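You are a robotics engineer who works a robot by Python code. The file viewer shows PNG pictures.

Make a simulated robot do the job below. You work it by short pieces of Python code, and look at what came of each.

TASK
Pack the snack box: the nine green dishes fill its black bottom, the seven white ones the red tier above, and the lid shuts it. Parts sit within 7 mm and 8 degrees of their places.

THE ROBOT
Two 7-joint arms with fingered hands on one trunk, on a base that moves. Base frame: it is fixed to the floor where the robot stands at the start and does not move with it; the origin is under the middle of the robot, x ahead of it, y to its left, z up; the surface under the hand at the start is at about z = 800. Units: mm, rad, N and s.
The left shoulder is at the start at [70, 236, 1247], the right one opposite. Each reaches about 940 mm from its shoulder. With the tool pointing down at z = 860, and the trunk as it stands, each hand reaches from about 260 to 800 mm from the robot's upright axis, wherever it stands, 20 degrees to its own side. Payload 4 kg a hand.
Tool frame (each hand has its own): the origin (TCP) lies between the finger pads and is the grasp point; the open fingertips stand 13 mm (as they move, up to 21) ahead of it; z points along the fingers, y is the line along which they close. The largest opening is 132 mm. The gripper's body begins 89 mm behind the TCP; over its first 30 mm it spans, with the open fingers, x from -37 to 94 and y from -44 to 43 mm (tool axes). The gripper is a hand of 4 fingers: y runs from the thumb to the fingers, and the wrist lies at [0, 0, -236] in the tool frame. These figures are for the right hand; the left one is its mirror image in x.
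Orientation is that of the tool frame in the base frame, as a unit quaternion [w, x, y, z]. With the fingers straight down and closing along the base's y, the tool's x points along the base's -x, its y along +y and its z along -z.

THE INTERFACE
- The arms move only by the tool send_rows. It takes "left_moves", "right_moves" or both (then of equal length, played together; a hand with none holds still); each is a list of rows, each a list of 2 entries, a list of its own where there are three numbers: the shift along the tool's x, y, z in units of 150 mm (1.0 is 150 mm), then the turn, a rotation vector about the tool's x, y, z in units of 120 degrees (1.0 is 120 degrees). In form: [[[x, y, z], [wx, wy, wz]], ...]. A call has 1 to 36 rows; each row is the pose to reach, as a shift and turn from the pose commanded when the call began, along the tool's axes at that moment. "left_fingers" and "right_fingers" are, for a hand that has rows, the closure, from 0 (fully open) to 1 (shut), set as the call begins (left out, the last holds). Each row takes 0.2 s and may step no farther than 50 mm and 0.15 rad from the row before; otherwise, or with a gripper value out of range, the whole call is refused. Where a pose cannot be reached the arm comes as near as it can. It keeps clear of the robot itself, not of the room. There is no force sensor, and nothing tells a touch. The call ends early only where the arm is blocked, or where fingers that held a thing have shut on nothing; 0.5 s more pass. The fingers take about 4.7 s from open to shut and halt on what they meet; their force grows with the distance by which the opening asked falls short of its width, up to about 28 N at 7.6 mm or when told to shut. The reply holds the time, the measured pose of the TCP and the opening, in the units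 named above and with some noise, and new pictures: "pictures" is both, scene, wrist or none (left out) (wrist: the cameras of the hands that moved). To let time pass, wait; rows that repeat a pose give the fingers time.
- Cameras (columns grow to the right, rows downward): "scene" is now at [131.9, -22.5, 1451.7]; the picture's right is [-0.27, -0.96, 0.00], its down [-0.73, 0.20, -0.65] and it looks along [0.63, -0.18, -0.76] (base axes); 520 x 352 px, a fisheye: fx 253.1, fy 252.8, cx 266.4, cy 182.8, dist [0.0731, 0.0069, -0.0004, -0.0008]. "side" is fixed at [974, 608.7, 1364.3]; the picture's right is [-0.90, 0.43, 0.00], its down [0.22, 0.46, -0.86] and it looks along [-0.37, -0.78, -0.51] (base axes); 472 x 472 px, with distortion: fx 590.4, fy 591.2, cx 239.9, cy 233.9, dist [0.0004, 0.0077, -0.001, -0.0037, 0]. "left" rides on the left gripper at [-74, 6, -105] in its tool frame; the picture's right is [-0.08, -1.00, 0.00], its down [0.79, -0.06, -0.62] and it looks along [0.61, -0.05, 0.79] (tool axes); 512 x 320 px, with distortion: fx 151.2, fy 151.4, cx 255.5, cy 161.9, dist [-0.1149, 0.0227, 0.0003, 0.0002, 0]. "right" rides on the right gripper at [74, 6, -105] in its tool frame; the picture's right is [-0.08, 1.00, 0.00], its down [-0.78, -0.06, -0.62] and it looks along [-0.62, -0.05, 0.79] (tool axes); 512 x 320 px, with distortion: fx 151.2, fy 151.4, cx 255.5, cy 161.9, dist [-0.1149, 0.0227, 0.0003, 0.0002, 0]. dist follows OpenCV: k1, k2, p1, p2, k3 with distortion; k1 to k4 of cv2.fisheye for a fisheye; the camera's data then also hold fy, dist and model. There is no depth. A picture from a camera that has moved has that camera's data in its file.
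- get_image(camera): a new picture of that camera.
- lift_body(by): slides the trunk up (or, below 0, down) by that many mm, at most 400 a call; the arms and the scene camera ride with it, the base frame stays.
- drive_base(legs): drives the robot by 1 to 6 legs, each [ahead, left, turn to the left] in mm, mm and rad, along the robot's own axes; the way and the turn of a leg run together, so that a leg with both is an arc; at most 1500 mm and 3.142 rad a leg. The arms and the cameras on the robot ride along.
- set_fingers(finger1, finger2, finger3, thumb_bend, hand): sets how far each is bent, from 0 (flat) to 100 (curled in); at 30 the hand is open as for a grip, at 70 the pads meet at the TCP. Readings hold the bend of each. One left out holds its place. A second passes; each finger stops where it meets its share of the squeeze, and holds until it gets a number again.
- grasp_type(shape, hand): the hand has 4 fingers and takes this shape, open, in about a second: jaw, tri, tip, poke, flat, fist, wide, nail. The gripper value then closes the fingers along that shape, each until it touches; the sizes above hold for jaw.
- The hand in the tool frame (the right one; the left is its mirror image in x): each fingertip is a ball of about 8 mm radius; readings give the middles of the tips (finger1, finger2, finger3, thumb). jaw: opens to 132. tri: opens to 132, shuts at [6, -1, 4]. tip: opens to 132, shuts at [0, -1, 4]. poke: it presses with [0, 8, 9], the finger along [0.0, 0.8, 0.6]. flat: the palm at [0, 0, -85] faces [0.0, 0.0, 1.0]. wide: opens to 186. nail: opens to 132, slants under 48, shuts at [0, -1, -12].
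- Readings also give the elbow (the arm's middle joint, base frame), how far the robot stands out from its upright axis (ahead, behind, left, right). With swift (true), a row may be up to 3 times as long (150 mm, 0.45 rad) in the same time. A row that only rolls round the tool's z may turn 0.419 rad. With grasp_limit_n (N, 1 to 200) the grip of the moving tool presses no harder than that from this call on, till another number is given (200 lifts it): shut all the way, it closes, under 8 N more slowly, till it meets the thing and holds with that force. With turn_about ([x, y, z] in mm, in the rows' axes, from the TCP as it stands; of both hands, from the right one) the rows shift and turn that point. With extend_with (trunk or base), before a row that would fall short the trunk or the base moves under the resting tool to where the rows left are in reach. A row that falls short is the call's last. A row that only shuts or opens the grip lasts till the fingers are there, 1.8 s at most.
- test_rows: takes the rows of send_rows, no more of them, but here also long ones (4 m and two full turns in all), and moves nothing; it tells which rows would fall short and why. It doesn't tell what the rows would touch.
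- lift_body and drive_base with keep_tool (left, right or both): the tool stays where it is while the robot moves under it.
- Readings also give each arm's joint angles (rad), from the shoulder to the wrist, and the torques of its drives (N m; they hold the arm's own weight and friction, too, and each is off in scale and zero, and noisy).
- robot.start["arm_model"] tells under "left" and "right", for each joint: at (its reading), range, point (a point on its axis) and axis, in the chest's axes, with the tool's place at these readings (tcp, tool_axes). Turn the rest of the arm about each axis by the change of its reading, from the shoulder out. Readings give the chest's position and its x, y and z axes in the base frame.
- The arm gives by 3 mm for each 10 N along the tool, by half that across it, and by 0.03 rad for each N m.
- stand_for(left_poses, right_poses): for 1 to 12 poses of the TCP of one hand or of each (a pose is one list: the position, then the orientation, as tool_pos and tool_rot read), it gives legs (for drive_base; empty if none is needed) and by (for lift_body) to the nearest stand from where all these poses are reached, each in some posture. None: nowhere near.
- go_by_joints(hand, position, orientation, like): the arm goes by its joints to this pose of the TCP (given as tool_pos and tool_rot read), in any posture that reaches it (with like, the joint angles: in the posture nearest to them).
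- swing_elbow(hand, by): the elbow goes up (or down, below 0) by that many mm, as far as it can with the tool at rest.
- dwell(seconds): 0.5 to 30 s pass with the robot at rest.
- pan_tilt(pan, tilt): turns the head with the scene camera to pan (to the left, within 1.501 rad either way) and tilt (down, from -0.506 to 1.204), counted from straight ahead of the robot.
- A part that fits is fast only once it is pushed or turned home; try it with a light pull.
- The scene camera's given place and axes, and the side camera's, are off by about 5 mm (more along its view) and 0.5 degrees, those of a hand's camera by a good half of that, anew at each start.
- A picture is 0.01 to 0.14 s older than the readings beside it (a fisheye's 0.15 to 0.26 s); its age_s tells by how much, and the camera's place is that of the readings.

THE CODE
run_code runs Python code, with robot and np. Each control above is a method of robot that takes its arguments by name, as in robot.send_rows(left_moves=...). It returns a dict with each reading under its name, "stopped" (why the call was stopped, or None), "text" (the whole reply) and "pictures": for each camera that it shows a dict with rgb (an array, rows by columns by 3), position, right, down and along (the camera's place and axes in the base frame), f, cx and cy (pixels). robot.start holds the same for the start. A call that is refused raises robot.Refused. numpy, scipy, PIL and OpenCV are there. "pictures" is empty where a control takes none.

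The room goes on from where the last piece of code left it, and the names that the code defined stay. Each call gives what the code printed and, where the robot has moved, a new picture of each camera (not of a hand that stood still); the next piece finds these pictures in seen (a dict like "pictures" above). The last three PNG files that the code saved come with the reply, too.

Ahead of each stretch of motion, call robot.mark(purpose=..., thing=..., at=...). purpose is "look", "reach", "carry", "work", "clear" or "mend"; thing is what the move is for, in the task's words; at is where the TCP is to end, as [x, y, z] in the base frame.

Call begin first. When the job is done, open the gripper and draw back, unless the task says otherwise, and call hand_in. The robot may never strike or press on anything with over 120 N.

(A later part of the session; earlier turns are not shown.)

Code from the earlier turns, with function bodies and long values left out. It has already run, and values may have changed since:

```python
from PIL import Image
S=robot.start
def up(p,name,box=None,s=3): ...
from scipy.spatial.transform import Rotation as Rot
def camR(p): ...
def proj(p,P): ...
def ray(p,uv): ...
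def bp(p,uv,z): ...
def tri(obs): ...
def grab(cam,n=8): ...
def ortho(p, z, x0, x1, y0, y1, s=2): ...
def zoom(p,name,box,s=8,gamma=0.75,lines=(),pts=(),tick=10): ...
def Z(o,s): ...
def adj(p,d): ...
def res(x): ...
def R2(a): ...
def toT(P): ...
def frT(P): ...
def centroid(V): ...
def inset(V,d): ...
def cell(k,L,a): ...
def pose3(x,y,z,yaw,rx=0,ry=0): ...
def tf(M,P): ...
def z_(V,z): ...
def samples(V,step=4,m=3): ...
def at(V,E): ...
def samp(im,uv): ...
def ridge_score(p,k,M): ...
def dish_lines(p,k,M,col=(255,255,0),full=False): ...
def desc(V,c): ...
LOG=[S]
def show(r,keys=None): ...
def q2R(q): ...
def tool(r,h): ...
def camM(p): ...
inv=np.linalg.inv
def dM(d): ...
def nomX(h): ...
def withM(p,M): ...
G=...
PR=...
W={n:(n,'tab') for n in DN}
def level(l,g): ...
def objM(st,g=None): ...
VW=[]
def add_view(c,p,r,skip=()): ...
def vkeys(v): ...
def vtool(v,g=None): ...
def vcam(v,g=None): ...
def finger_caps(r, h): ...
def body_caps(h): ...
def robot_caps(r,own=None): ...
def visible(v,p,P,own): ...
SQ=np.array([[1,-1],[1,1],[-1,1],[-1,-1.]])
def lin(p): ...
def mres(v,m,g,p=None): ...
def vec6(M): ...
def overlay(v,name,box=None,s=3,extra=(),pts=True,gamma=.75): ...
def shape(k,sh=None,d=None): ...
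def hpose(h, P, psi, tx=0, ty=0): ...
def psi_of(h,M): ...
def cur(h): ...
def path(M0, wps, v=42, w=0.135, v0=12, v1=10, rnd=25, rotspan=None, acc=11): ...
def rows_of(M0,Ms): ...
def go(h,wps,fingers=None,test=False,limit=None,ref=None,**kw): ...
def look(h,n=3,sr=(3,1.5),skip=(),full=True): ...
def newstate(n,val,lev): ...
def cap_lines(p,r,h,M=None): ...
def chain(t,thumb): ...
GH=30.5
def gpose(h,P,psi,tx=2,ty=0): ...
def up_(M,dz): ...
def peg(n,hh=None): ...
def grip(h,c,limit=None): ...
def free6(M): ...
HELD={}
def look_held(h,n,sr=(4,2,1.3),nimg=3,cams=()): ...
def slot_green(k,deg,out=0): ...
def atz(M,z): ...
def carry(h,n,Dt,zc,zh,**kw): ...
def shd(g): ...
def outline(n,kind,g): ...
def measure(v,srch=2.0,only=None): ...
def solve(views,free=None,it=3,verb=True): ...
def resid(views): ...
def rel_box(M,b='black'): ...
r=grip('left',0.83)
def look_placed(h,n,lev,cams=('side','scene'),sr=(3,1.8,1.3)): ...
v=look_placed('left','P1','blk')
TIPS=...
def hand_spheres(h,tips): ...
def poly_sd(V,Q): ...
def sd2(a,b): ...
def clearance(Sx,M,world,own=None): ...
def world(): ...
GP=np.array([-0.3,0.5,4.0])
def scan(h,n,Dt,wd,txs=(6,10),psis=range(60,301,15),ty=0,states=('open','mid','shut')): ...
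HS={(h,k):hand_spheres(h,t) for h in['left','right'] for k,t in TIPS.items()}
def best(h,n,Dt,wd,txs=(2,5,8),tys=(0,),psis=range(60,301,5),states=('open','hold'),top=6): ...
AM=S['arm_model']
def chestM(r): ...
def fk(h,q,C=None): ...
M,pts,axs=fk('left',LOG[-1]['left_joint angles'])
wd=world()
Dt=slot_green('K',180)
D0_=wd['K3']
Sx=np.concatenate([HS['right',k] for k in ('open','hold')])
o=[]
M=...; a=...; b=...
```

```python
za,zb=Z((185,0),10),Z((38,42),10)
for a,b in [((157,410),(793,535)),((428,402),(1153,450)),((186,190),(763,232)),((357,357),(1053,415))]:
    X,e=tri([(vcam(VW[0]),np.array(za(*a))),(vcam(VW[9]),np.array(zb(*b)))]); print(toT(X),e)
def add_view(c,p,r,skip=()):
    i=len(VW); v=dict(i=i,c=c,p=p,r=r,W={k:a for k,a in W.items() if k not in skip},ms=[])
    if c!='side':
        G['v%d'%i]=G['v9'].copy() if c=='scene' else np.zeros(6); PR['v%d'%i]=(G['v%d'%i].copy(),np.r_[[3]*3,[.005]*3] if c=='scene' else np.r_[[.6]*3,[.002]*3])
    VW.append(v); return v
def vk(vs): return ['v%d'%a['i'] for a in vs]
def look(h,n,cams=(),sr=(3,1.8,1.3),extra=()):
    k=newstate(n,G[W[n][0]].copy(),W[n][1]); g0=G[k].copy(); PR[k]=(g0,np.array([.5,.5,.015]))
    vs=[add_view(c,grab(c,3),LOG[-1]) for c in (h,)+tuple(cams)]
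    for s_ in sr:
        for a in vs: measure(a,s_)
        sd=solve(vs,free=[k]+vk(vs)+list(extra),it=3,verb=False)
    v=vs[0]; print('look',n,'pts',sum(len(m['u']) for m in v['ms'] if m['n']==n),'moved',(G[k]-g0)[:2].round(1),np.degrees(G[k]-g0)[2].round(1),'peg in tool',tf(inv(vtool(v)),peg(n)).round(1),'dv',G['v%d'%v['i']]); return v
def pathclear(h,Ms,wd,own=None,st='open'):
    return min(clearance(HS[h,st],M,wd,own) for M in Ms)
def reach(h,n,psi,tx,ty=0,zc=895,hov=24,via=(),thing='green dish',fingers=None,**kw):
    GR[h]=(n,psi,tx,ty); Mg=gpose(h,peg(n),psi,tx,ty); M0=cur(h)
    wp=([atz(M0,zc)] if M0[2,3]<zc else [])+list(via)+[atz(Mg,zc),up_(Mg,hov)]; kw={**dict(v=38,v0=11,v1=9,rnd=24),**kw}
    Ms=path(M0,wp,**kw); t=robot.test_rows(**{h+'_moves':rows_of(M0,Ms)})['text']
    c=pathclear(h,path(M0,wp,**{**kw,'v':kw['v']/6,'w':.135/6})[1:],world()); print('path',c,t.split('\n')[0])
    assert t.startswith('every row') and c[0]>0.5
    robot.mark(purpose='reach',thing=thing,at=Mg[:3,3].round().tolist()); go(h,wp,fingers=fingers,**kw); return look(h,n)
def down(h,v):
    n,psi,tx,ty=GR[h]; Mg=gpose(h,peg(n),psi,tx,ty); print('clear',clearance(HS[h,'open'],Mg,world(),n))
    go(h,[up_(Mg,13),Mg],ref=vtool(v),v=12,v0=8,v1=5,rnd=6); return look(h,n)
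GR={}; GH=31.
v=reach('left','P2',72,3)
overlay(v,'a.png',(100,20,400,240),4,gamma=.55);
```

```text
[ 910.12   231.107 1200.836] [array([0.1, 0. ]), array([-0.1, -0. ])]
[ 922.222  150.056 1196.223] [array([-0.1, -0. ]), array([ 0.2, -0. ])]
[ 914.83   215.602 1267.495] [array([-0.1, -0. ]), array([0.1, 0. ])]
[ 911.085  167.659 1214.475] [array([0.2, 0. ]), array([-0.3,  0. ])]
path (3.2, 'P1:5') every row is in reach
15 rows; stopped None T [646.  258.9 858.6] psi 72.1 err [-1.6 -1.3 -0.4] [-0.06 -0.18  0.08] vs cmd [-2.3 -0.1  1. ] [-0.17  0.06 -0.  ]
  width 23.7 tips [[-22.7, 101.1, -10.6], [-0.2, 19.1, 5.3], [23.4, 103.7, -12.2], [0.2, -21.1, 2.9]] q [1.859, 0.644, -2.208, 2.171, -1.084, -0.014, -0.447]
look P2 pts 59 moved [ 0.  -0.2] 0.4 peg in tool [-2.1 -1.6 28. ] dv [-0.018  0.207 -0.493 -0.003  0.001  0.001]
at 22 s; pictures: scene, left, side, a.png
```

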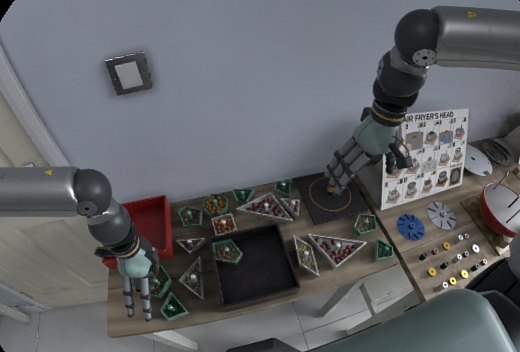

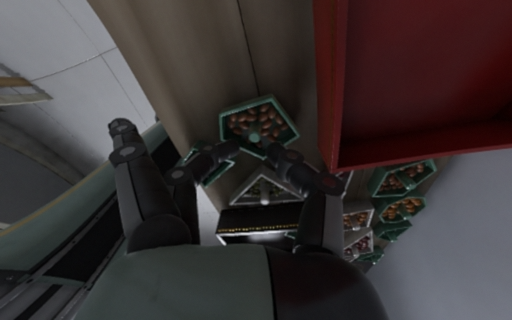

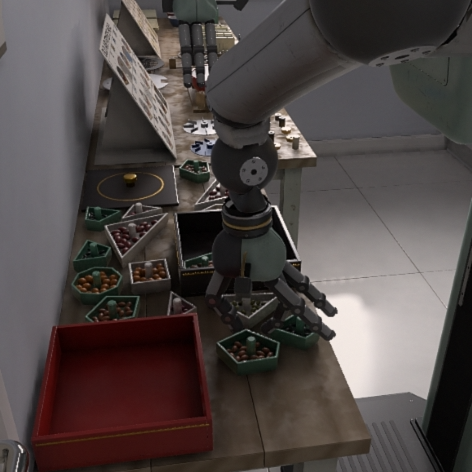

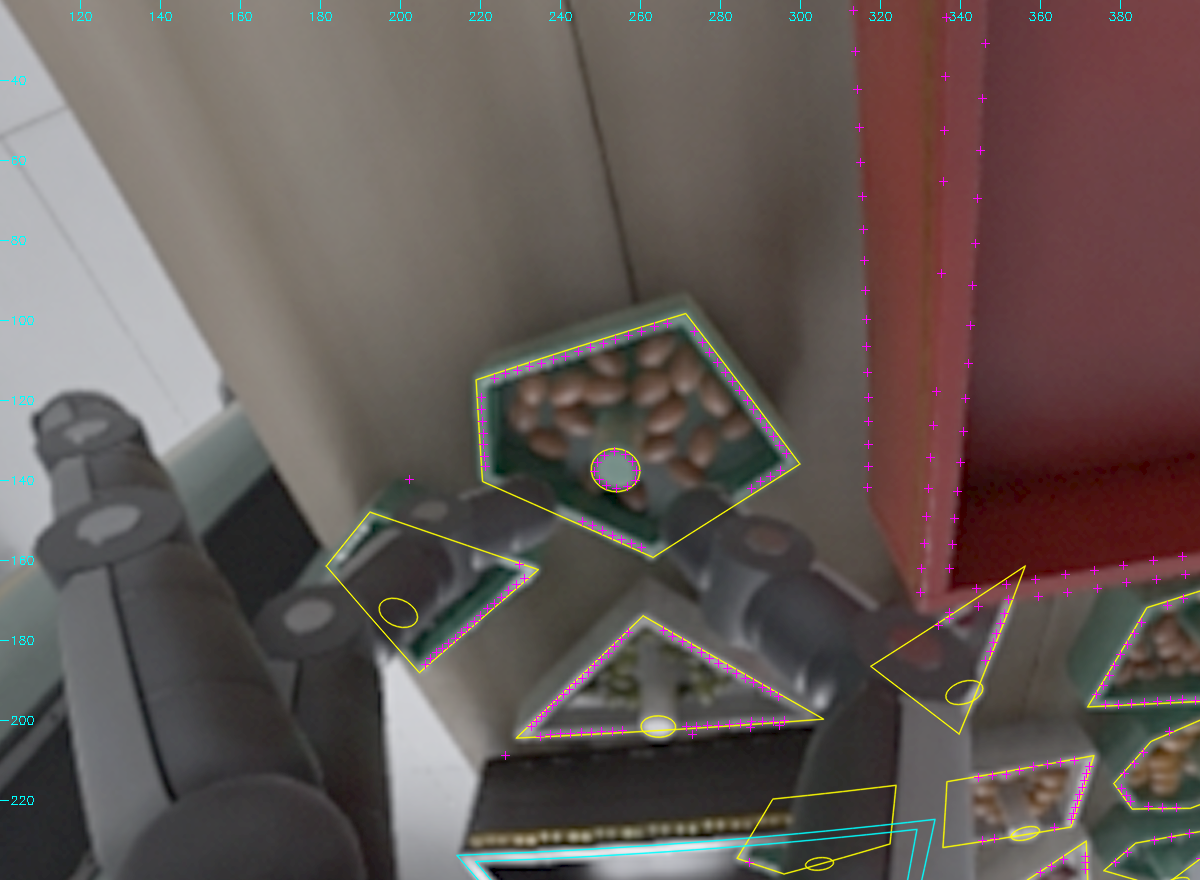

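```python
v=down('left',v)
e=tf(inv(vtool(v)),peg('P2'))-GP
assert abs(e[0])<1.3 and abs(e[1])<3 and abs(e[2])<1.6, e
HELD['left']=inv(vtool(v))@objM(W['P2'])
def fing(h,**k):
    r=robot.set_fingers(hand=h,**k); LOG.append(r); print('fing',r['stopped'],r['clock'],r[h+'_grip_width'],r[h+'_bend'],r[h+'_fingertips']); return r
r=fing('left',finger1=0,finger2=75,finger3=0,thumb_bend=75)
print(r['text'][:700])
v=look_held('left','P2',cams=['side'])
overlay(v,'a.png',(150,60,350,200),6,gamma=.55);
```

```text
clear (18.8, 'red:9')
4 rows; stopped None T [646.9 262.  834.2] psi 72.1 err [ 0.1  1.6 -0.8] [-0.06 -0.18  0.08] vs cmd [-2.5  1.6  0.6] [-0.17  0.04  0.04]
  width 23.7 tips [[-22.7, 101.1, -10.6], [-0.2, 19.1, 5.3], [23.4, 103.7, -12.2], [0.2, -21.1, 2.9]] q [1.763, 0.663, -2.171, 2.129, -1.105, -0.073, -0.49]
look P2 pts 73 moved [-0.1 -0. ] -0.4 peg in tool [ 1.1 -0.5  3.1] dv [ 0.083  0.19   0.049 -0.001  0.001 -0.001]
Traceback (most recent call last):
  File "code30", line 4, in <module>
    assert abs(e[0])<1.3 and abs(e[1])<3 and abs(e[2])<1.6, e
           ^^^^^^^^^^^^^^^^^^^^^^^^^^^^^^^^^^^^^^^^^^^^^^^
AssertionError: [ 1.369 -0.956 -0.929]
at 23 s; pictures: scene, left, side
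```

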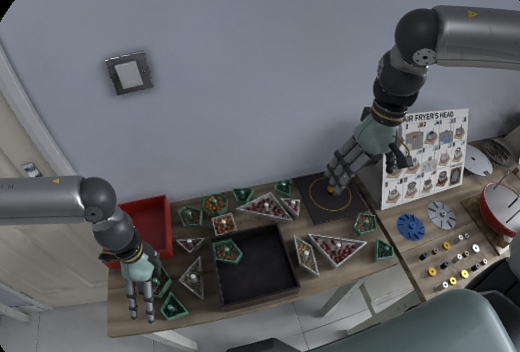

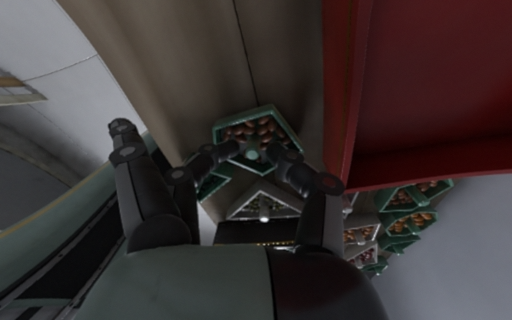

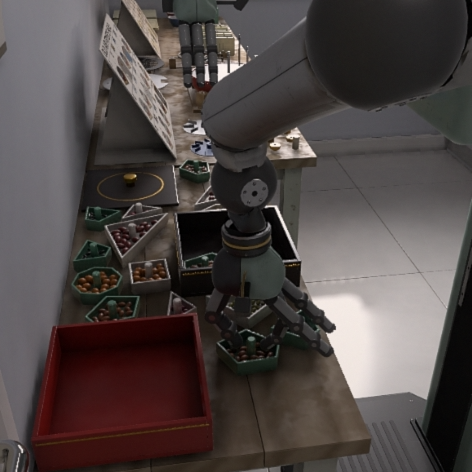

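```python
HELD['left']=inv(vtool(v))@objM(W['P2'])
def fing(h,**k):
    r=robot.set_fingers(hand=h,**k); LOG.append(r); print('fing',r['stopped'],r['clock'],r[h+'_grip_width'],r[h+'_bend'],r[h+'_fingertips']); return r
r=fing('left',finger1=0,finger2=75,finger3=0,thumb_bend=75)
print(r['text'])
v=look_held('left','P2',cams=['side'])
overlay(v,'a.png',(150,60,350,200),6,gamma=.55);
```

```text
fing None 24.4 98.8 [2.0, 66.0, 0.0, 70.0] [[-22.7, 101.1, -10.6], [-0.4, 14.7, 3.5], [22.8, 102.4, -12.8], [-0.2, -9.6, 2.9]]
clock: 24.4
left_tool_pos: [695.5, 60.9, 834.7]
left_tool_rot: [-0.011, -0.462, 0.886, 0.022]
left_grip_width: 98.8
left_shape: fingers
left_bend: [2.0, 66.0, 0.0, 70.0]
left_fingertips: [[-22.7, 101.1, -10.6], [-0.4, 14.7, 3.5], [22.8, 102.4, -12.8], [-0.2, -9.6, 2.9]]
left_joint angles: [1.765, 0.661, -2.171, 2.129, -1.105, -0.073, -0.489]
left_joint torques: [11.54, 2.56, 5.87, 0.93, -0.17, 0.16, 0.21]
left_elbow: [725.0, 298.7, 1286.1]
right_tool_pos: [562.8, -436.3, 1065.7]
right_tool_rot: [-0.001, 0.148, 0.989, 0.001]
right_grip_width: 131.9
right_shape: jaw
right_bend: [30.0, 30.0, 30.0, 30.0]
right_fingertips: [[23.3, 73.7, 5.3], [-0.5, 73.6, 6.0], [-22.8, 74.3, 5.5], [0.0, -75.6, 4.1]]
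right_joint angles: [-0.372, 2.309, 0.473, 2.215, -1.11, 0.518, 1.084]
right_joint torques: [11.84, 9.7, 7.43, -3.52, 0.05, 0.02, -0.03]
right_elbow: [289.3, -519.8, 1463.5]
trunk travel left (down, up): [-726.0, 214.0]
robot x, y, heading: [257.8, -5.7, -0.291]
stands out: [473.0, 288.0, 508.0, 567.0]
chest position: [259.2, -6.7, 1245.3]
chest axes: [[0.9565, -0.2918, -0.0031], [0.2918, 0.9565, 0.0005], [0.0028, -0.0014, 1.0]]
head pan, tilt: [-0.274, 0.855]
held P2 T [643.6 261.4 799.5] yaw 342.0 tilt [-0.3 -0.4] sd [0.28 0.27 0.29] [0.42 0.4  0.48] | change in hand [-3.5 -0.2 -0.8] [-0.1 -0.5  0.2] peg in tool [1.2 3.3 4.1] dv [ 0.123  0.231  0.331 -0.001  0.001 -0.001]
at 24 s; pictures: scene, left, side, a.png
```

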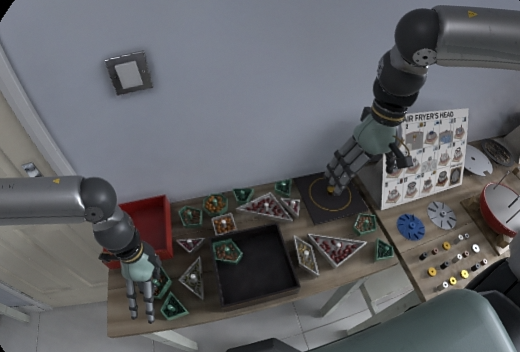

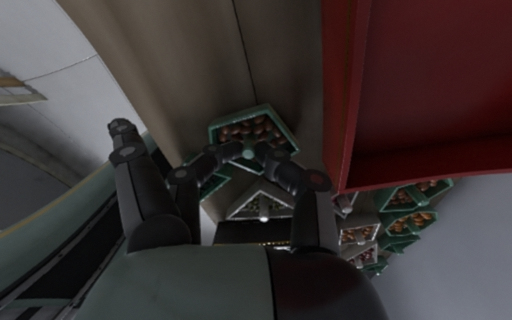

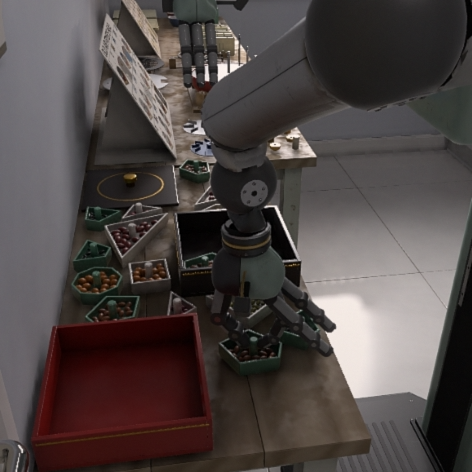

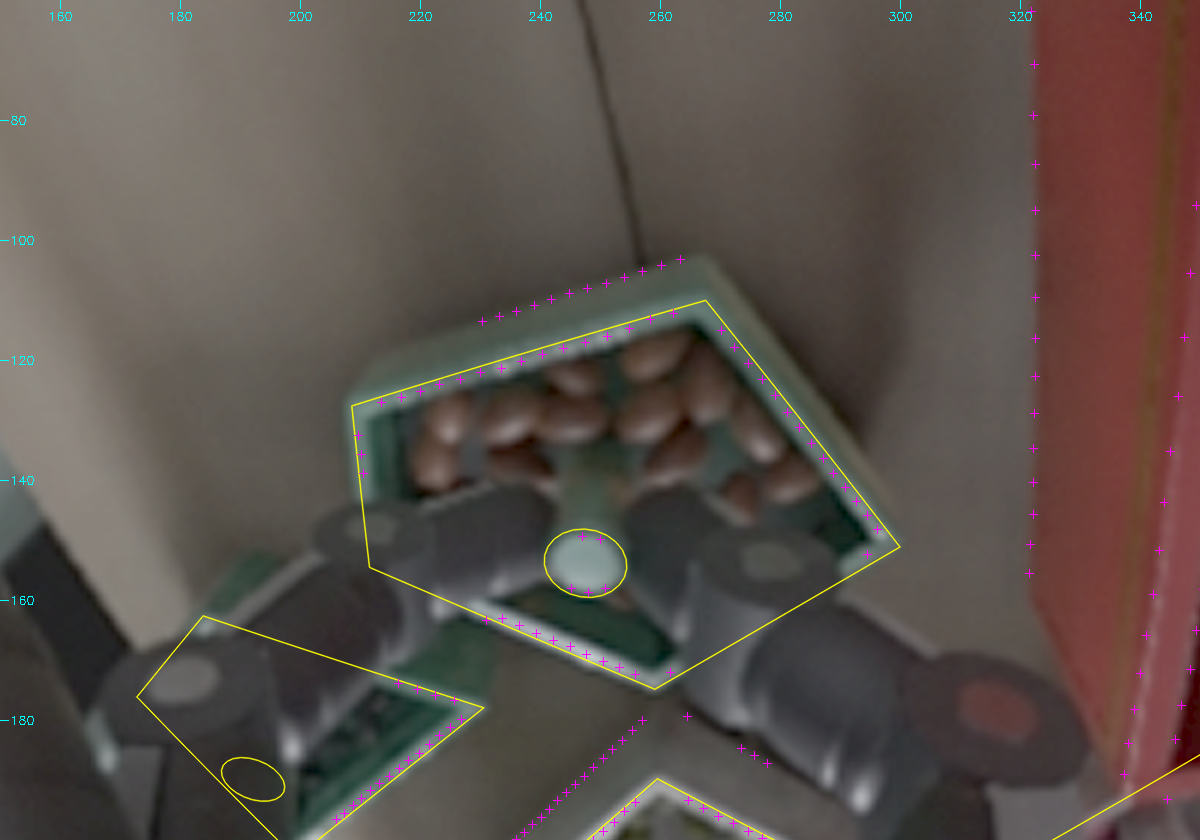

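```python
TG={}
def bring(h,n,Dt,zc=875,zh=857,thing='green dish',off=(0,0),cams=('side',),via=(),**kw):
    TG[h]=(n,Dt); D0_=cur(h)@HELD[h]; Hi=inv(HELD[h]); Dh=Dt@pose3(off[0],off[1],0,0)
    wp=[atz(D0_,zc)@Hi]+list(via)+[atz(Dh,zc)@Hi,atz(Dh,zh)@Hi]; kw={**dict(v=34,v0=9,v1=9,rnd=22),**kw}
    M0=cur(h); Ms=path(M0,wp,**kw); t=robot.test_rows(**{h+'_moves':rows_of(M0,Ms)})['text']
    dense=path(M0,wp,**{**kw,'v':kw['v']/6,'w':.135/6}); wd=world()
    c=pathclear(h,dense,wd,n,'hold'); V=shape(n[0],d=0); Sx=np.c_[z_(at(V,samples(V,4,0))[0],0),np.zeros(len(samples(V,4,0)))]
    c2=min(clearance(Sx,M@HELD[h],wd,n) for M in dense[1:])
    print('path',c,c2,t.split('\n')[0],'at place',clearance(HS[h,'open'],Dt@Hi,wd,n))
    assert t.startswith('every row') and c[0]>0.5 and c2[0]>1
    robot.mark(purpose='carry',thing=thing,at=(Dt@Hi)[:3,3].round().tolist()); go(h,wp,**kw)
    v=look_held(h,n,cams=cams); print('in box',rel_box(objM(W[n])),'want',rel_box(Dt)); return v
def lower(h,v,dz=0,mid=26,cams=('side',),level=0.5,**kw):
    n,Dt=TG[h]; Dn=objM(W[n]); g=free6(Dn); t6=free6(Dt); t6[4:]=g[4:]*(1-level)
    # aim the rim (not the foot) at the slot
    A=pose3(*t6); A[:2,3]-=(A[:3,:3]@[0,0,11])[:2]; Hi=inv(HELD[h])
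    wp=([up_(A,mid)@Hi] if g[2]>t6[2]+mid+5 and dz<mid-5 else [])+[up_(A,dz)@Hi]
    go(h,wp,ref=vtool(v),**{**dict(v=13,v0=8,v1=4,rnd=8),**kw})
    v=look_held(h,n,cams=cams); print('in box',rel_box(objM(W[n])),'want',rel_box(Dt)); return v
v=bring('left','P2',slot_green('P',315,0.5),off=(-0.5,0))
overlay(v,'a.png',(60,0,440,250),3.5,gamma=.5);
```

```text
Traceback (most recent call last):
  File "code32", line 21, in <module>
    v=bring('left','P2',slot_green('P',315,0.5),off=(-0.5,0))
  File "code32", line 9, in bring
    c2=min(clearance(Sx,M@HELD[h],wd,n) for M in dense[1:])
  File "code32", line 9, in <genexpr>
    c2=min(clearance(Sx,M@HELD[h],wd,n) for M in dense[1:])
           ~~~~~~~~~^^^^^^^^^^^^^^^^^^^
  File "code26", line 23, in clearance
    d,n=min(out,key=lambda a:a[0].min()); return round(float(d.min()),1),n+':%d'%Sx[d.argmin(),4]
                                                                                 ~~^^^^^^^^^^^^^^
IndexError: index 4 is out of bounds for axis 1 with size 4
at 24 s; pictures: scene, side
```

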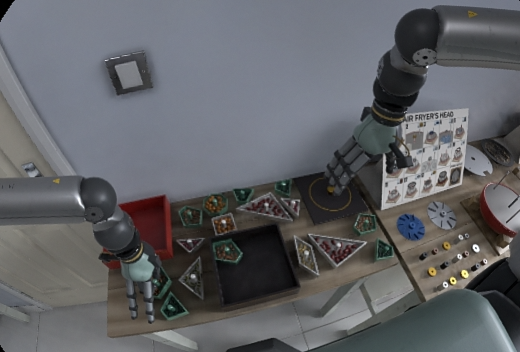

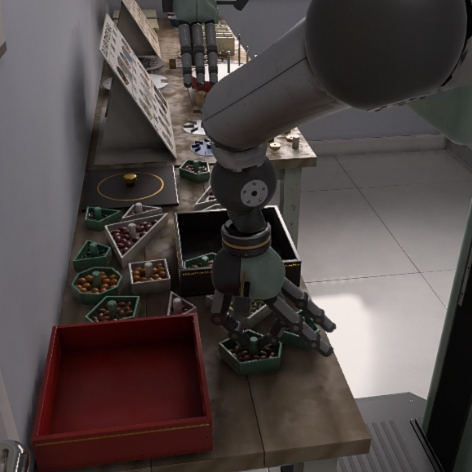

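```python
def bring(h,n,Dt,zc=875,zh=857,thing='green dish',off=(0,0),cams=('side',),via=(),dry=False,**kw):
    TG[h]=(n,Dt); D0_=cur(h)@HELD[h]; Hi=inv(HELD[h]); Dh=Dt@pose3(off[0],off[1],0,0)
    wp=[atz(D0_,zc)@Hi]+[a@Hi for a in via]+[atz(Dh,zc)@Hi,atz(Dh,zh)@Hi]; kw={**dict(v=34,v0=9,v1=9,rnd=22),**kw}
    M0=cur(h); Ms=path(M0,wp,**kw); t=robot.test_rows(**{h+'_moves':rows_of(M0,Ms)})['text']
    dense=path(M0,wp,**{**kw,'v':kw['v']/6,'w':.135/6}); wd=world()
    c=pathclear(h,dense,wd,n,'hold'); V=SQ*96.5 if n=='lid' else shape(n[0],d=0); Q=at(V,samples(V,4,0))[0]; Sx=np.c_[Q,np.zeros((len(Q),3))]
    c2=min(clearance(Sx,M@HELD[h],wd,n) for M in dense[1:])
    print('path',c,c2,t.split('\n')[0],'at place',clearance(HS[h,'open'],Dt@Hi,wd,n))
    if dry: return
    assert t.startswith('every row') and c[0]>0.5 and c2[0]>1
    robot.mark(purpose='carry',thing=thing,at=(Dt@Hi)[:3,3].round().tolist()); go(h,wp,**kw)
    v=look_held(h,n,cams=cams); print('in box',rel_box(objM(W[n])),'want',rel_box(Dt)); return v
v=bring('left','P2',slot_green('P',315,0.5),off=(-0.5,0))
overlay(v,'a.png',(60,0,440,250),3.5,gamma=.5);
```

```text
path (24.4, 'red:9') (7.2, 'black:0') every row is in reach at place (2.7, 'black:10')
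16 rows; stopped None T [693.6 -49.  890.7] psi 45.1 err [ 0.7 -0.5 -1.2] [-0.24 -0.   -0.07] vs cmd [-1.2  0.8  0.9] [-0.41  0.04 -0.03]
  width 99.3 tips [[-23.6, 102.4, -10.7], [-0.4, 14.7, 3.5], [22.8, 102.4, -12.8], [-0.2, -9.6, 2.9]] q [1.796, -0.213, -1.981, 1.452, -1.176, 0.312, -0.689]
held P2 T [690.9 -45.8 856.4] yaw 315.1 tilt [0.3 0.6] sd [0.3  0.26 0.33] [0.46 0.58 0.48] | change in hand [-0.6 -0.1 -0.5] [-0.2  0.6  0.2] peg in tool [1.1 3.5 4.6] dv [-1.703  0.225 -0.996 -0.002  0.001  0.001]
in box [ 55.6 -52.9  56.3 315.1   0.1   0.6] want [ 54.6 -54.6   6.4 315.    0.    0. ]
at 28 s; pictures: scene, left, side, a.png
```

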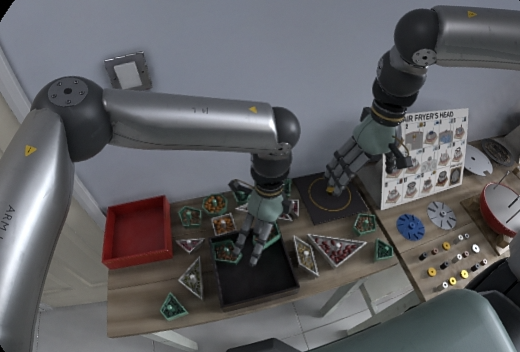

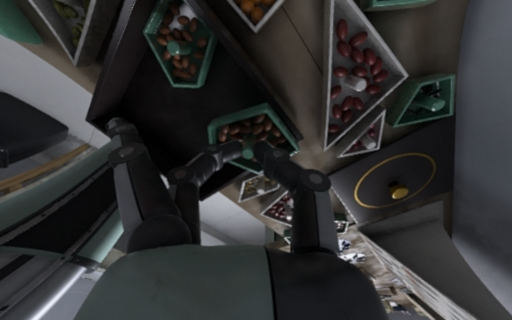

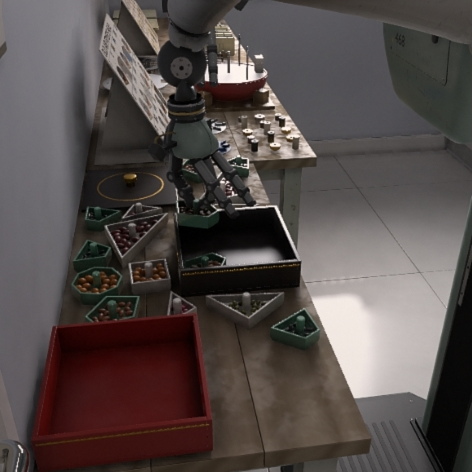

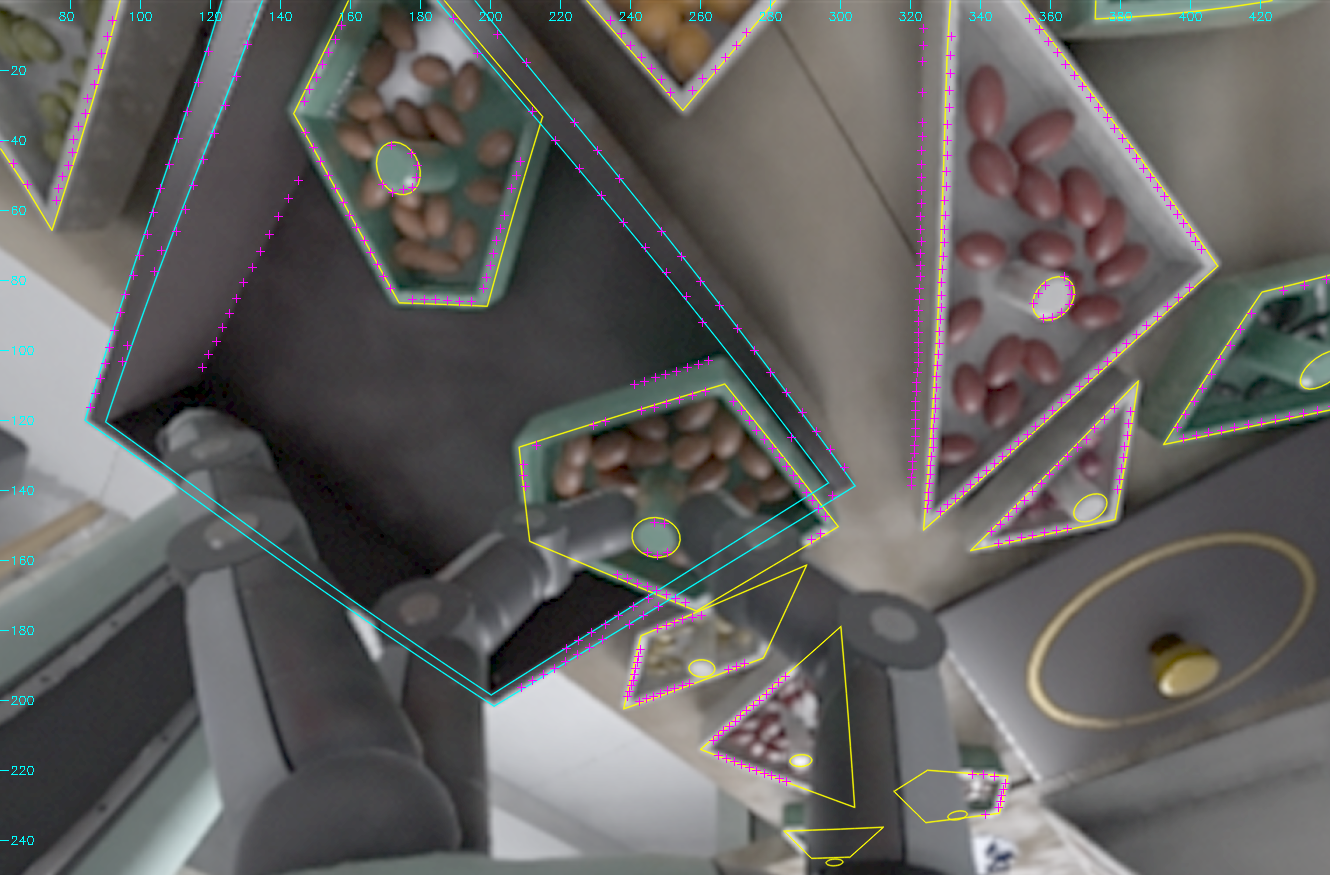

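```python
def refit(h=None,v=None,keys=('bx','fl','Xleft','Xright','black')):
    SD=solve(VW,it=2,verb=False)
    for k in keys: print(' ',k,G[k],SD[k].round(2))
    if h: n=TG[h][0]; HELD[h]=inv(vtool(v))@objM(W[n]); print('  in box',rel_box(objM(W[n])),'dv',G['v%d'%v['i']])
def lower(h,v,dz=0,first=4,cams=('side',),level=0.5,**kw):
    n,Dt=TG[h]; Dn=objM(W[n]); g=free6(Dn); t6=free6(Dt); t6[4:]=g[4:]*(1-level)
    A=pose3(*t6); A[:2,3]-=(A[:3,:3]@[0,0,11])[:2]; Hi=inv(HELD[h])
    wp=([atz(A,g[2]-first)@Hi] if g[2]-first>t6[2]+dz+2 else [])+[up_(A,dz)@Hi]
    go(h,wp,ref=vtool(v),**{**dict(v=13,v0=5,v1=4,rnd=3),**kw})
    v=look_held(h,n,cams=cams); print('in box',rel_box(objM(W[n])),'want',rel_box(Dt)); return v
refit('left',v)
TG['left']=('P2',slot_green('P',315,0.3))
v=lower('left',v)
overlay(v,'a.png',(60,0,440,250),3.5,gamma=.5);
```

```text
bx [96.588  6.121 50.006  4.172] [0.1  0.03 0.09 0.09]
  fl [6.748 6.78 ] [0.12 0.23]
  Xleft [ 3.556  1.687 -3.535 -0.001 -0.002 -0.002] [0.27 0.35 0.41 0.   0.   0.  ]
  Xright [-0.466 -2.12  -5.351  0.003 -0.001  0.004] [0.75 0.77 0.75 0.   0.   0.  ]
  black [ 609.166 -179.066   -0.297] [0.3 0.3 0. ]
  in box [ 55.6 -52.7  56.4 315.1   0.1   0.6] dv [-1.05   0.203 -0.912 -0.001  0.001  0.001]
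8 rows; stopped None T [691.8 -49.4 843.6] psi 45.1 err [-0.9  0.7  1.6] [0.1  0.21 0.11] vs cmd [-1.4  1.8  3.5] [-0.26  0.32  0.03]
  width 99.3 tips [[-23.6, 101.8, -12.6], [-0.4, 14.7, 3.5], [22.8, 102.4, -12.8], [-0.2, -9.6, 2.9]] q [1.703, -0.248, -2.044, 1.393, -1.127, 0.255, -0.702]
held P2 T [688.5 -48.2 808.3] yaw 314.8 tilt [0.4 0.1] sd [0.32 0.36 0.33] [0.53 0.71 0.49] | change in hand [-0.4  1.   0.6] [ 0.5 -0.1 -0.2] peg in tool [0.1 4.2 3.8] dv [ 1.427 -1.511  0.659 -0.002  0.001  0.001]
in box [ 53.6 -55.1   8.2 314.9   0.3   0.2] want [ 54.4 -54.4   6.7 315.    0.    0. ]
at 30 s; pictures: scene, left, side, a.png
```

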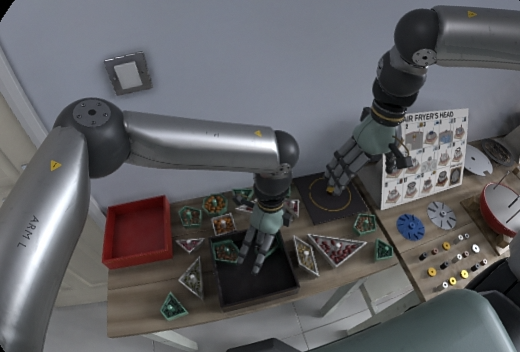

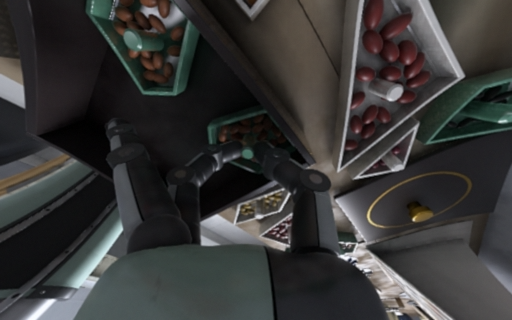

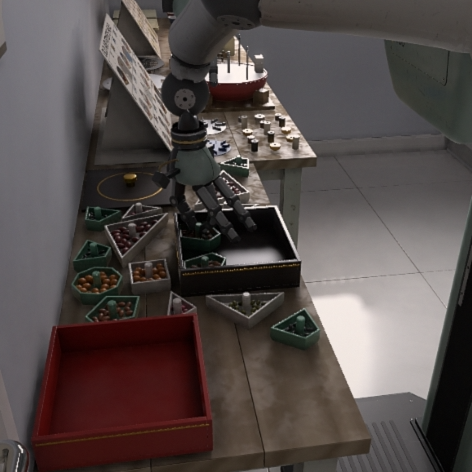

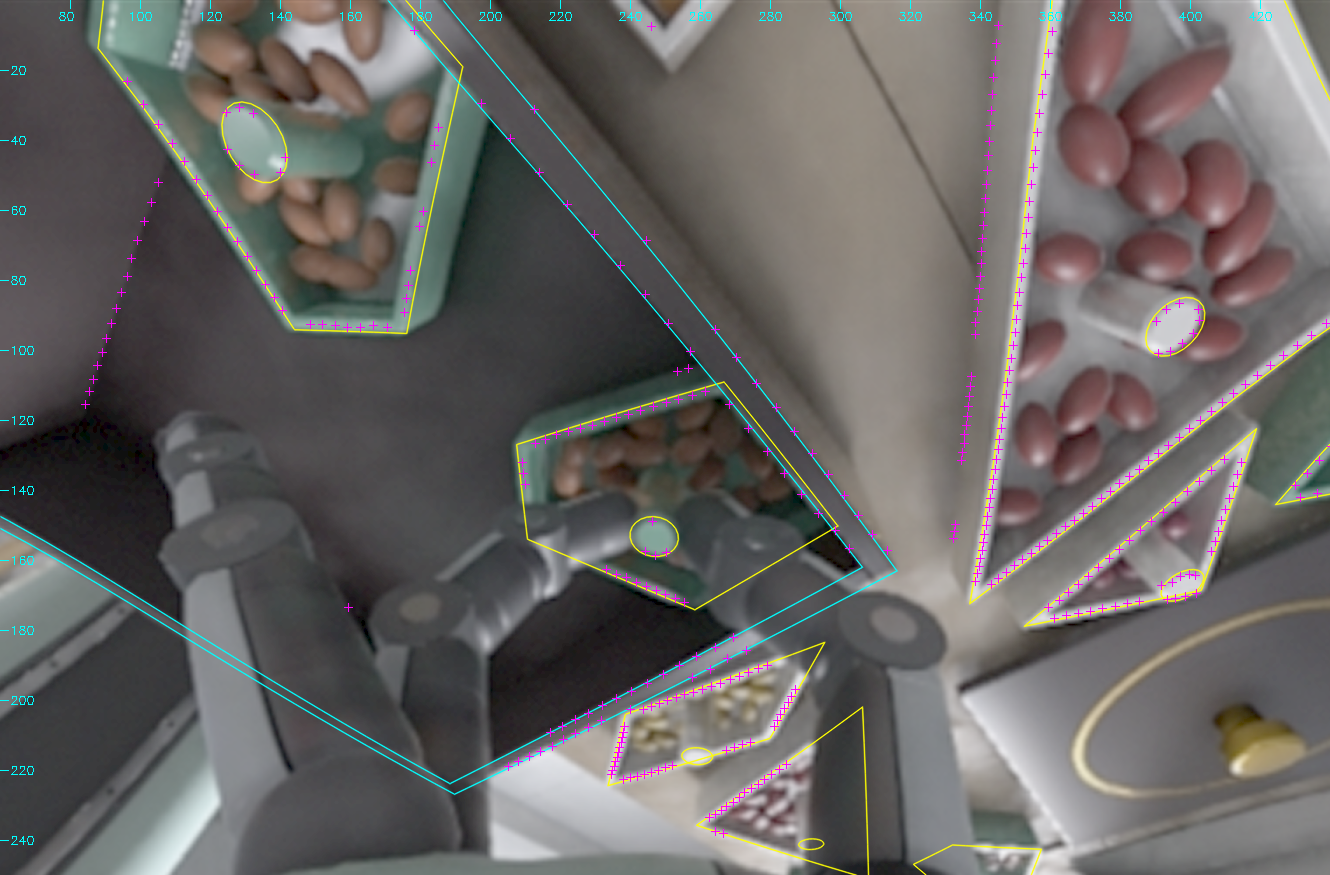

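```python
for r in LOG[-6:]: print(r['clock'],r['left_joint torques'],r['chest position'],r['left_tool_pos'])
v=look_held('left','P2',cams=['side','scene']); refit('left',v)
print(toT(vtool(v)[:3,3]),toT(vtool(VW[-5])[:3,3]))
```

```text
18.5 [13.97, 3.38, 7.86, -0.3, 0.2, -0.09, 0.13] [259.7, -8.2, 1245.9] [679.4, -142.7, 838.8]
22.0 [11.27, 2.15, 6.41, 0.28, 0.22, -0.17, 0.11] [258.4, -7.3, 1247.9] [693.5, 58.7, 858.6]
23.3 [11.52, 2.14, 5.94, 1.07, 0.21, -0.1, 0.1] [259.1, -6.5, 1245.3] [695.2, 61.4, 834.2]
24.4 [11.54, 2.56, 5.87, 0.93, -0.17, 0.16, 0.21] [259.2, -6.7, 1245.3] [695.5, 60.9, 834.7]
28.0 [13.13, 5.22, 7.57, -0.76, 0.21, -0.23, 0.06] [259.4, -9.3, 1247.1] [649.0, -249.7, 890.7]
30.0 [13.31, 4.57, 7.59, -1.03, 0.12, -0.23, 0.13] [259.3, -9.5, 1247.1] [647.1, -249.5, 843.6]
held P2 T [688.5 -48.2 808.3] yaw 314.8 tilt [ 0.3 -0. ] sd [0.3  0.34 0.3 ] [0.51 0.67 0.49] | change in hand [0. 0. 0.] [ 0.1 -0.2  0. ] peg in tool [0.1 4.3 3.8] dv [ 1.44  -1.547  0.675 -0.002  0.001  0.001]
  bx [96.438  6.112 49.873  4.202] [0.08 0.03 0.08 0.09]
  fl [7.111 6.748] [0.08 0.22]
  Xleft [ 3.879  1.644 -3.165 -0.001 -0.002 -0.003] [0.24 0.32 0.37 0.   0.   0.  ]
  Xright [ 0.31  -2.017 -4.531  0.003 -0.001  0.004] [0.69 0.73 0.68 0.   0.   0.  ]
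  black [ 609.59  -178.741   -0.297] [0.25 0.25 0.  ]
  in box [ 53.5 -54.9   8.3 314.8   0.3   0.1] dv [ 0.826 -0.842  0.478 -0.001  0.001  0.   ]
[691.766 -50.564 843.077] [691.749 -50.528 843.092]
at 30 s; pictures: none, as the robot has not moved
```

```python
def release(h,lev='blk',thing='green dish',f2=61.5,th=66):
    robot.mark(purpose='clear',thing=thing,at=up_(cur(h),50)[:3,3].round().tolist())
    fing(h,finger2=f2,thumb_bend=th); return look_placed(h,TG[h][0],lev)
v=release('left')
TIPS['open']=[[23,102,-12],[0,21.5,4.5],[-23,102,-12],[0,-16.5,3.3]]; TIPS['hold']=[[23,102,-12],[0,14.7,4],[-23,102,-12],[0,-9.6,3]]
HS={(h,k):hand_spheres(h,t) for h in['left','right'] for k,t in TIPS.items()}; GP=np.array([0.3,3.3,3.8])
wd=world()
for h,n,deg in [('left','P3',135),('left','K1',270)]:
    Dt=slot_green(n[0],deg); best(h,n,Dt,wd,tys=(-4,0,4)); wd[n]=Dt
overlay(v,'a.png',(60,0,440,250),3.5,gamma=.5);
```

```text
fing None 31.3 110.6 [0.0, 61.0, 0.0, 66.0] [[-23.4, 106.4, -15.1], [-0.2, 22.9, 5.3], [22.8, 102.4, -12.8], [0.3, -17.4, 4.4]]
placed P2 [ 53.2 -55.3   7.1 314.6   0.    0. ] [0.139 0.147 0.007] dv [ 0.973 -0.629  0.962 -0.002  0.001  0.001]
left P3 rot -81
    (4.9, 130, 49, 8, 4, (8.6, 'wall:12'), (4.9, 'black:4'))
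    (3.4, 210, 129, 8, 0, (4.8, 'wall:2'), (3.4, 'black:4'))
left K1 rot -32
    (4.4, 95, 63, 5, 4, (20.9, 'table:11'), (4.4, 'P2:11'))
    (7.1, 285, 253, 8, 0, (19.9, 'table:11'), (7.1, 'P2:5'))
at 31 s; pictures: scene, left, side, a.png
```

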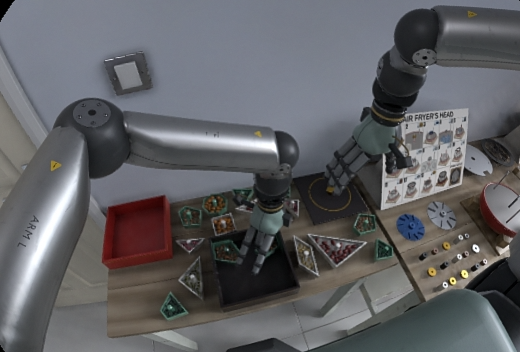

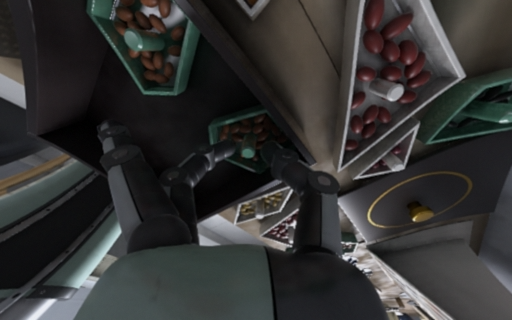

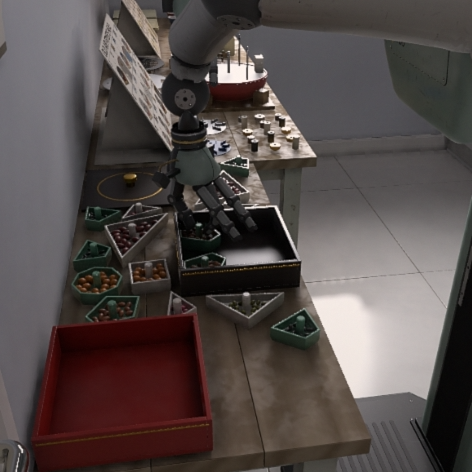

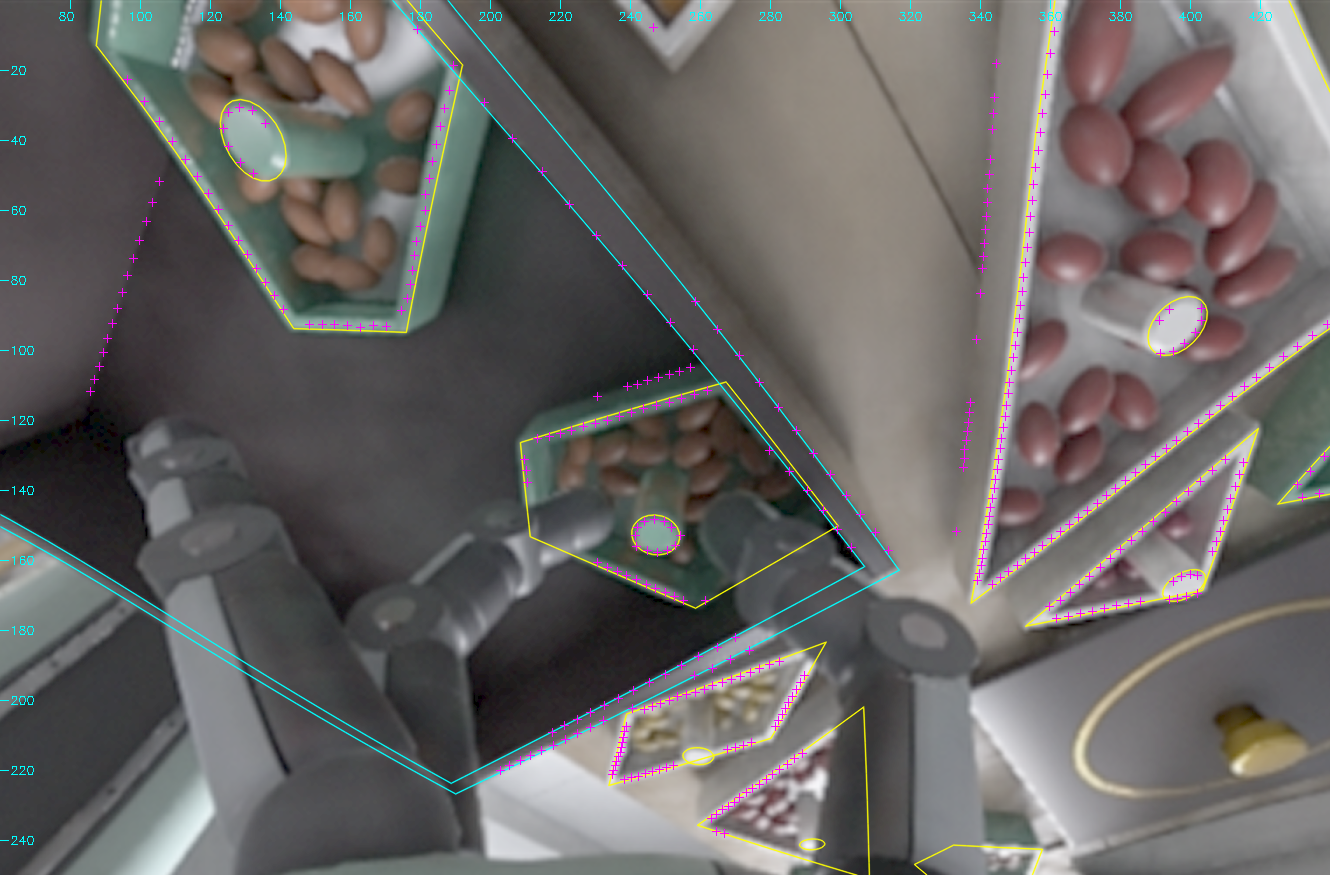

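```python
def ik_path(h,Ms,q=None):
    q=np.array(LOG[-1][h+'_joint angles'] if q is None else q,float); lim=np.array(AM[h]['range']); out=[]
    for M in Ms:
        for _ in range(6):
            F,pts,axs=fk(h,q); e=np.r_[M[:3,3]-F[:3,3],300*Rot.from_matrix(M[:3,:3]@F[:3,:3].T).as_rotvec()]
            J=np.r_[np.cross(axs,F[:3,3]-pts).T,300*axs.T]; q=np.clip(q+J.T@np.linalg.solve(J@J.T+25*np.eye(6),e),lim[:,0],lim[:,1])
        out.append(q.copy())
    return np.array(out)
def wrist_u(h,Ms):
    Q=ik_path(h,Ms); P=np.array([toT(fk(h,q)[1][4:6]) for q in Q]).reshape(-1,3); i=P[:,0].argmax(); return P[i].round(),Q[-1].round(2)
def tryp(h,n,Dt,opts,wd=None,gh=None):
    wd=wd or world(); D0_=wd[n]; Sx=np.concatenate([HS[h,k] for k in('open','hold')])
    for o in opts:
        M=gpose(h,tf(D0_,[0,0,gh or GH]),*o); Mp=Dt@inv(D0_)@M
        print(o,clearance(Sx,M,wd,n),clearance(Sx,Mp,wd,n),wrist_u(h,path(cur(h),[atz(cur(h),895),atz(M,895),M])))
tryp('left','P3',slot_green('P',135),[(126,4,0),(126,5,0),(128,5,3),(128,6,3),(130,7,4),(127,6,1)])
```

```text
(126, 4, 0) (8.2, 'black:8') (3.8, 'black:4') (array([ 851.,  163., 1071.]), array([ 1.59,  0.23, -1.97,  1.21, -1.2 ,  0.23,  0.07]))
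(126, 5, 0) (7.1, 'wall:12') (4.2, 'black:4') (array([ 855.,  165., 1070.]), array([ 1.59,  0.22, -1.97,  1.19, -1.2 ,  0.25,  0.05]))
(128, 5, 3) (7.9, 'black:8') (4.3, 'black:4') (array([ 846.,  176., 1070.]), array([ 1.58,  0.29, -1.94,  1.27, -1.16,  0.2 ,  0.1 ]))
(128, 6, 3) (8.8, 'black:8') (4.7, 'black:4') (array([ 850.,  178., 1069.]), array([ 1.58,  0.29, -1.94,  1.25, -1.16,  0.22,  0.09]))
(130, 7, 4) (9.4, 'black:8') (4.5, 'black:4') (array([ 849.,  185., 1069.]), array([ 1.57,  0.31, -1.92,  1.26, -1.15,  0.22,  0.12]))
(127, 6, 1) (6.7, 'wall:12') (4.8, 'black:4') (array([ 855.,  172., 1070.]), array([ 1.58,  0.24, -1.96,  1.2 , -1.19,  0.25,  0.06]))
at 31 s; pictures: none, as the robot has not moved
```

```python
def pinch(h,v,tol=(1.6,3,1.7)):
    n=GR[h][0]; e=tf(inv(vtool(v)),peg(n))-GP
    assert (np.abs(e)<tol).all(), e
    HELD[h]=inv(vtool(v))@objM(W[n]); fing(h,finger2=75,thumb_bend=75); return look_held(h,n)
def ok(v,n,k=30):
    ms=[m for m in v['ms'] if m['n']==n]; r_=np.concatenate([mres(v,m,G) for m in ms]); kk=W[n][0]
    assert len(r_)>=k and np.median(np.abs(r_))<.6 and np.abs(G[kk]-PR[kk][0])[:2].max()<1.5,(len(r_),np.median(np.abs(r_)))
v=reach('left','P3',128,5,3); overlay(v,'a.png',(100,20,400,240),3.5,gamma=.55); ok(v,'P3')
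v=down('left',v); v=pinch('left',v)
overlay(v,'b.png',(150,60,350,200),5,gamma=.55);
```

```text
path (7.0, 'P2:11') every row is in reach
17 rows; stopped None T [837.7 153.7 859.8] psi 128.0 err [-0.1  0.2  1.1] [ 0.16 -0.13 -0.01] vs cmd [-1.6  2.3  3.3] [-0.11  0.19  0.02]
  width 111.2 tips [[-22.6, 106.2, -15.9], [-0.2, 22.9, 5.3], [22.8, 102.4, -12.8], [0.3, -16.3, 3.0]] q [1.637, 0.304, -1.936, 1.328, -1.187, 0.216, 0.143]
look P3 pts 72 moved [-0.  -0.3] -0.2 peg in tool [-0.1  1.3 28.2] dv [-0.332  0.004  0.609  0.003 -0.003 -0.002]
clear (7.8, 'black:8')
4 rows; stopped None T [838.2 152.1 833.9] psi 128.1 err [ 0.  -1.3 -0.8] [-0.16  0.23  0.08] vs cmd [-1.8  1.3  1.9] [-0.06  0.35  0.21]
  width 111.2 tips [[-22.6, 106.2, -15.9], [-0.2, 22.9, 5.3], [22.8, 102.4, -12.8], [0.3, -16.3, 3.0]] q [1.592, 0.291, -1.948, 1.288, -1.15, 0.202, 0.122]
look P3 pts 65 moved [ 0.  -0.1] -0.2 peg in tool [-0.1  3.1  3.2] dv [-0.622 -0.165 -0.282  0.002 -0.001  0.   ]
fing None 37.5 97.6 [0.0, 62.0, 0.0, 74.0] [[-22.6, 106.2, -15.9], [0.6, 21.4, 4.8], [22.8, 102.4, -12.8], [-0.2, -2.8, 1.7]]
held P3 T [831.4 147.  800.2] yaw 215.9 tilt [0.7 0.8] sd [0.35 0.36 0.49] [0.48 0.35 0.7 ] | change in hand [5.6 0.8 0.3] [-0.9 -0.5  0.2] peg in tool [0.9 8.4 3.5] dv [-0.708 -0.315  0.18   0.002 -0.001 -0.   ]
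at 38 s; pictures: scene, left, side, a.png, b.png
```

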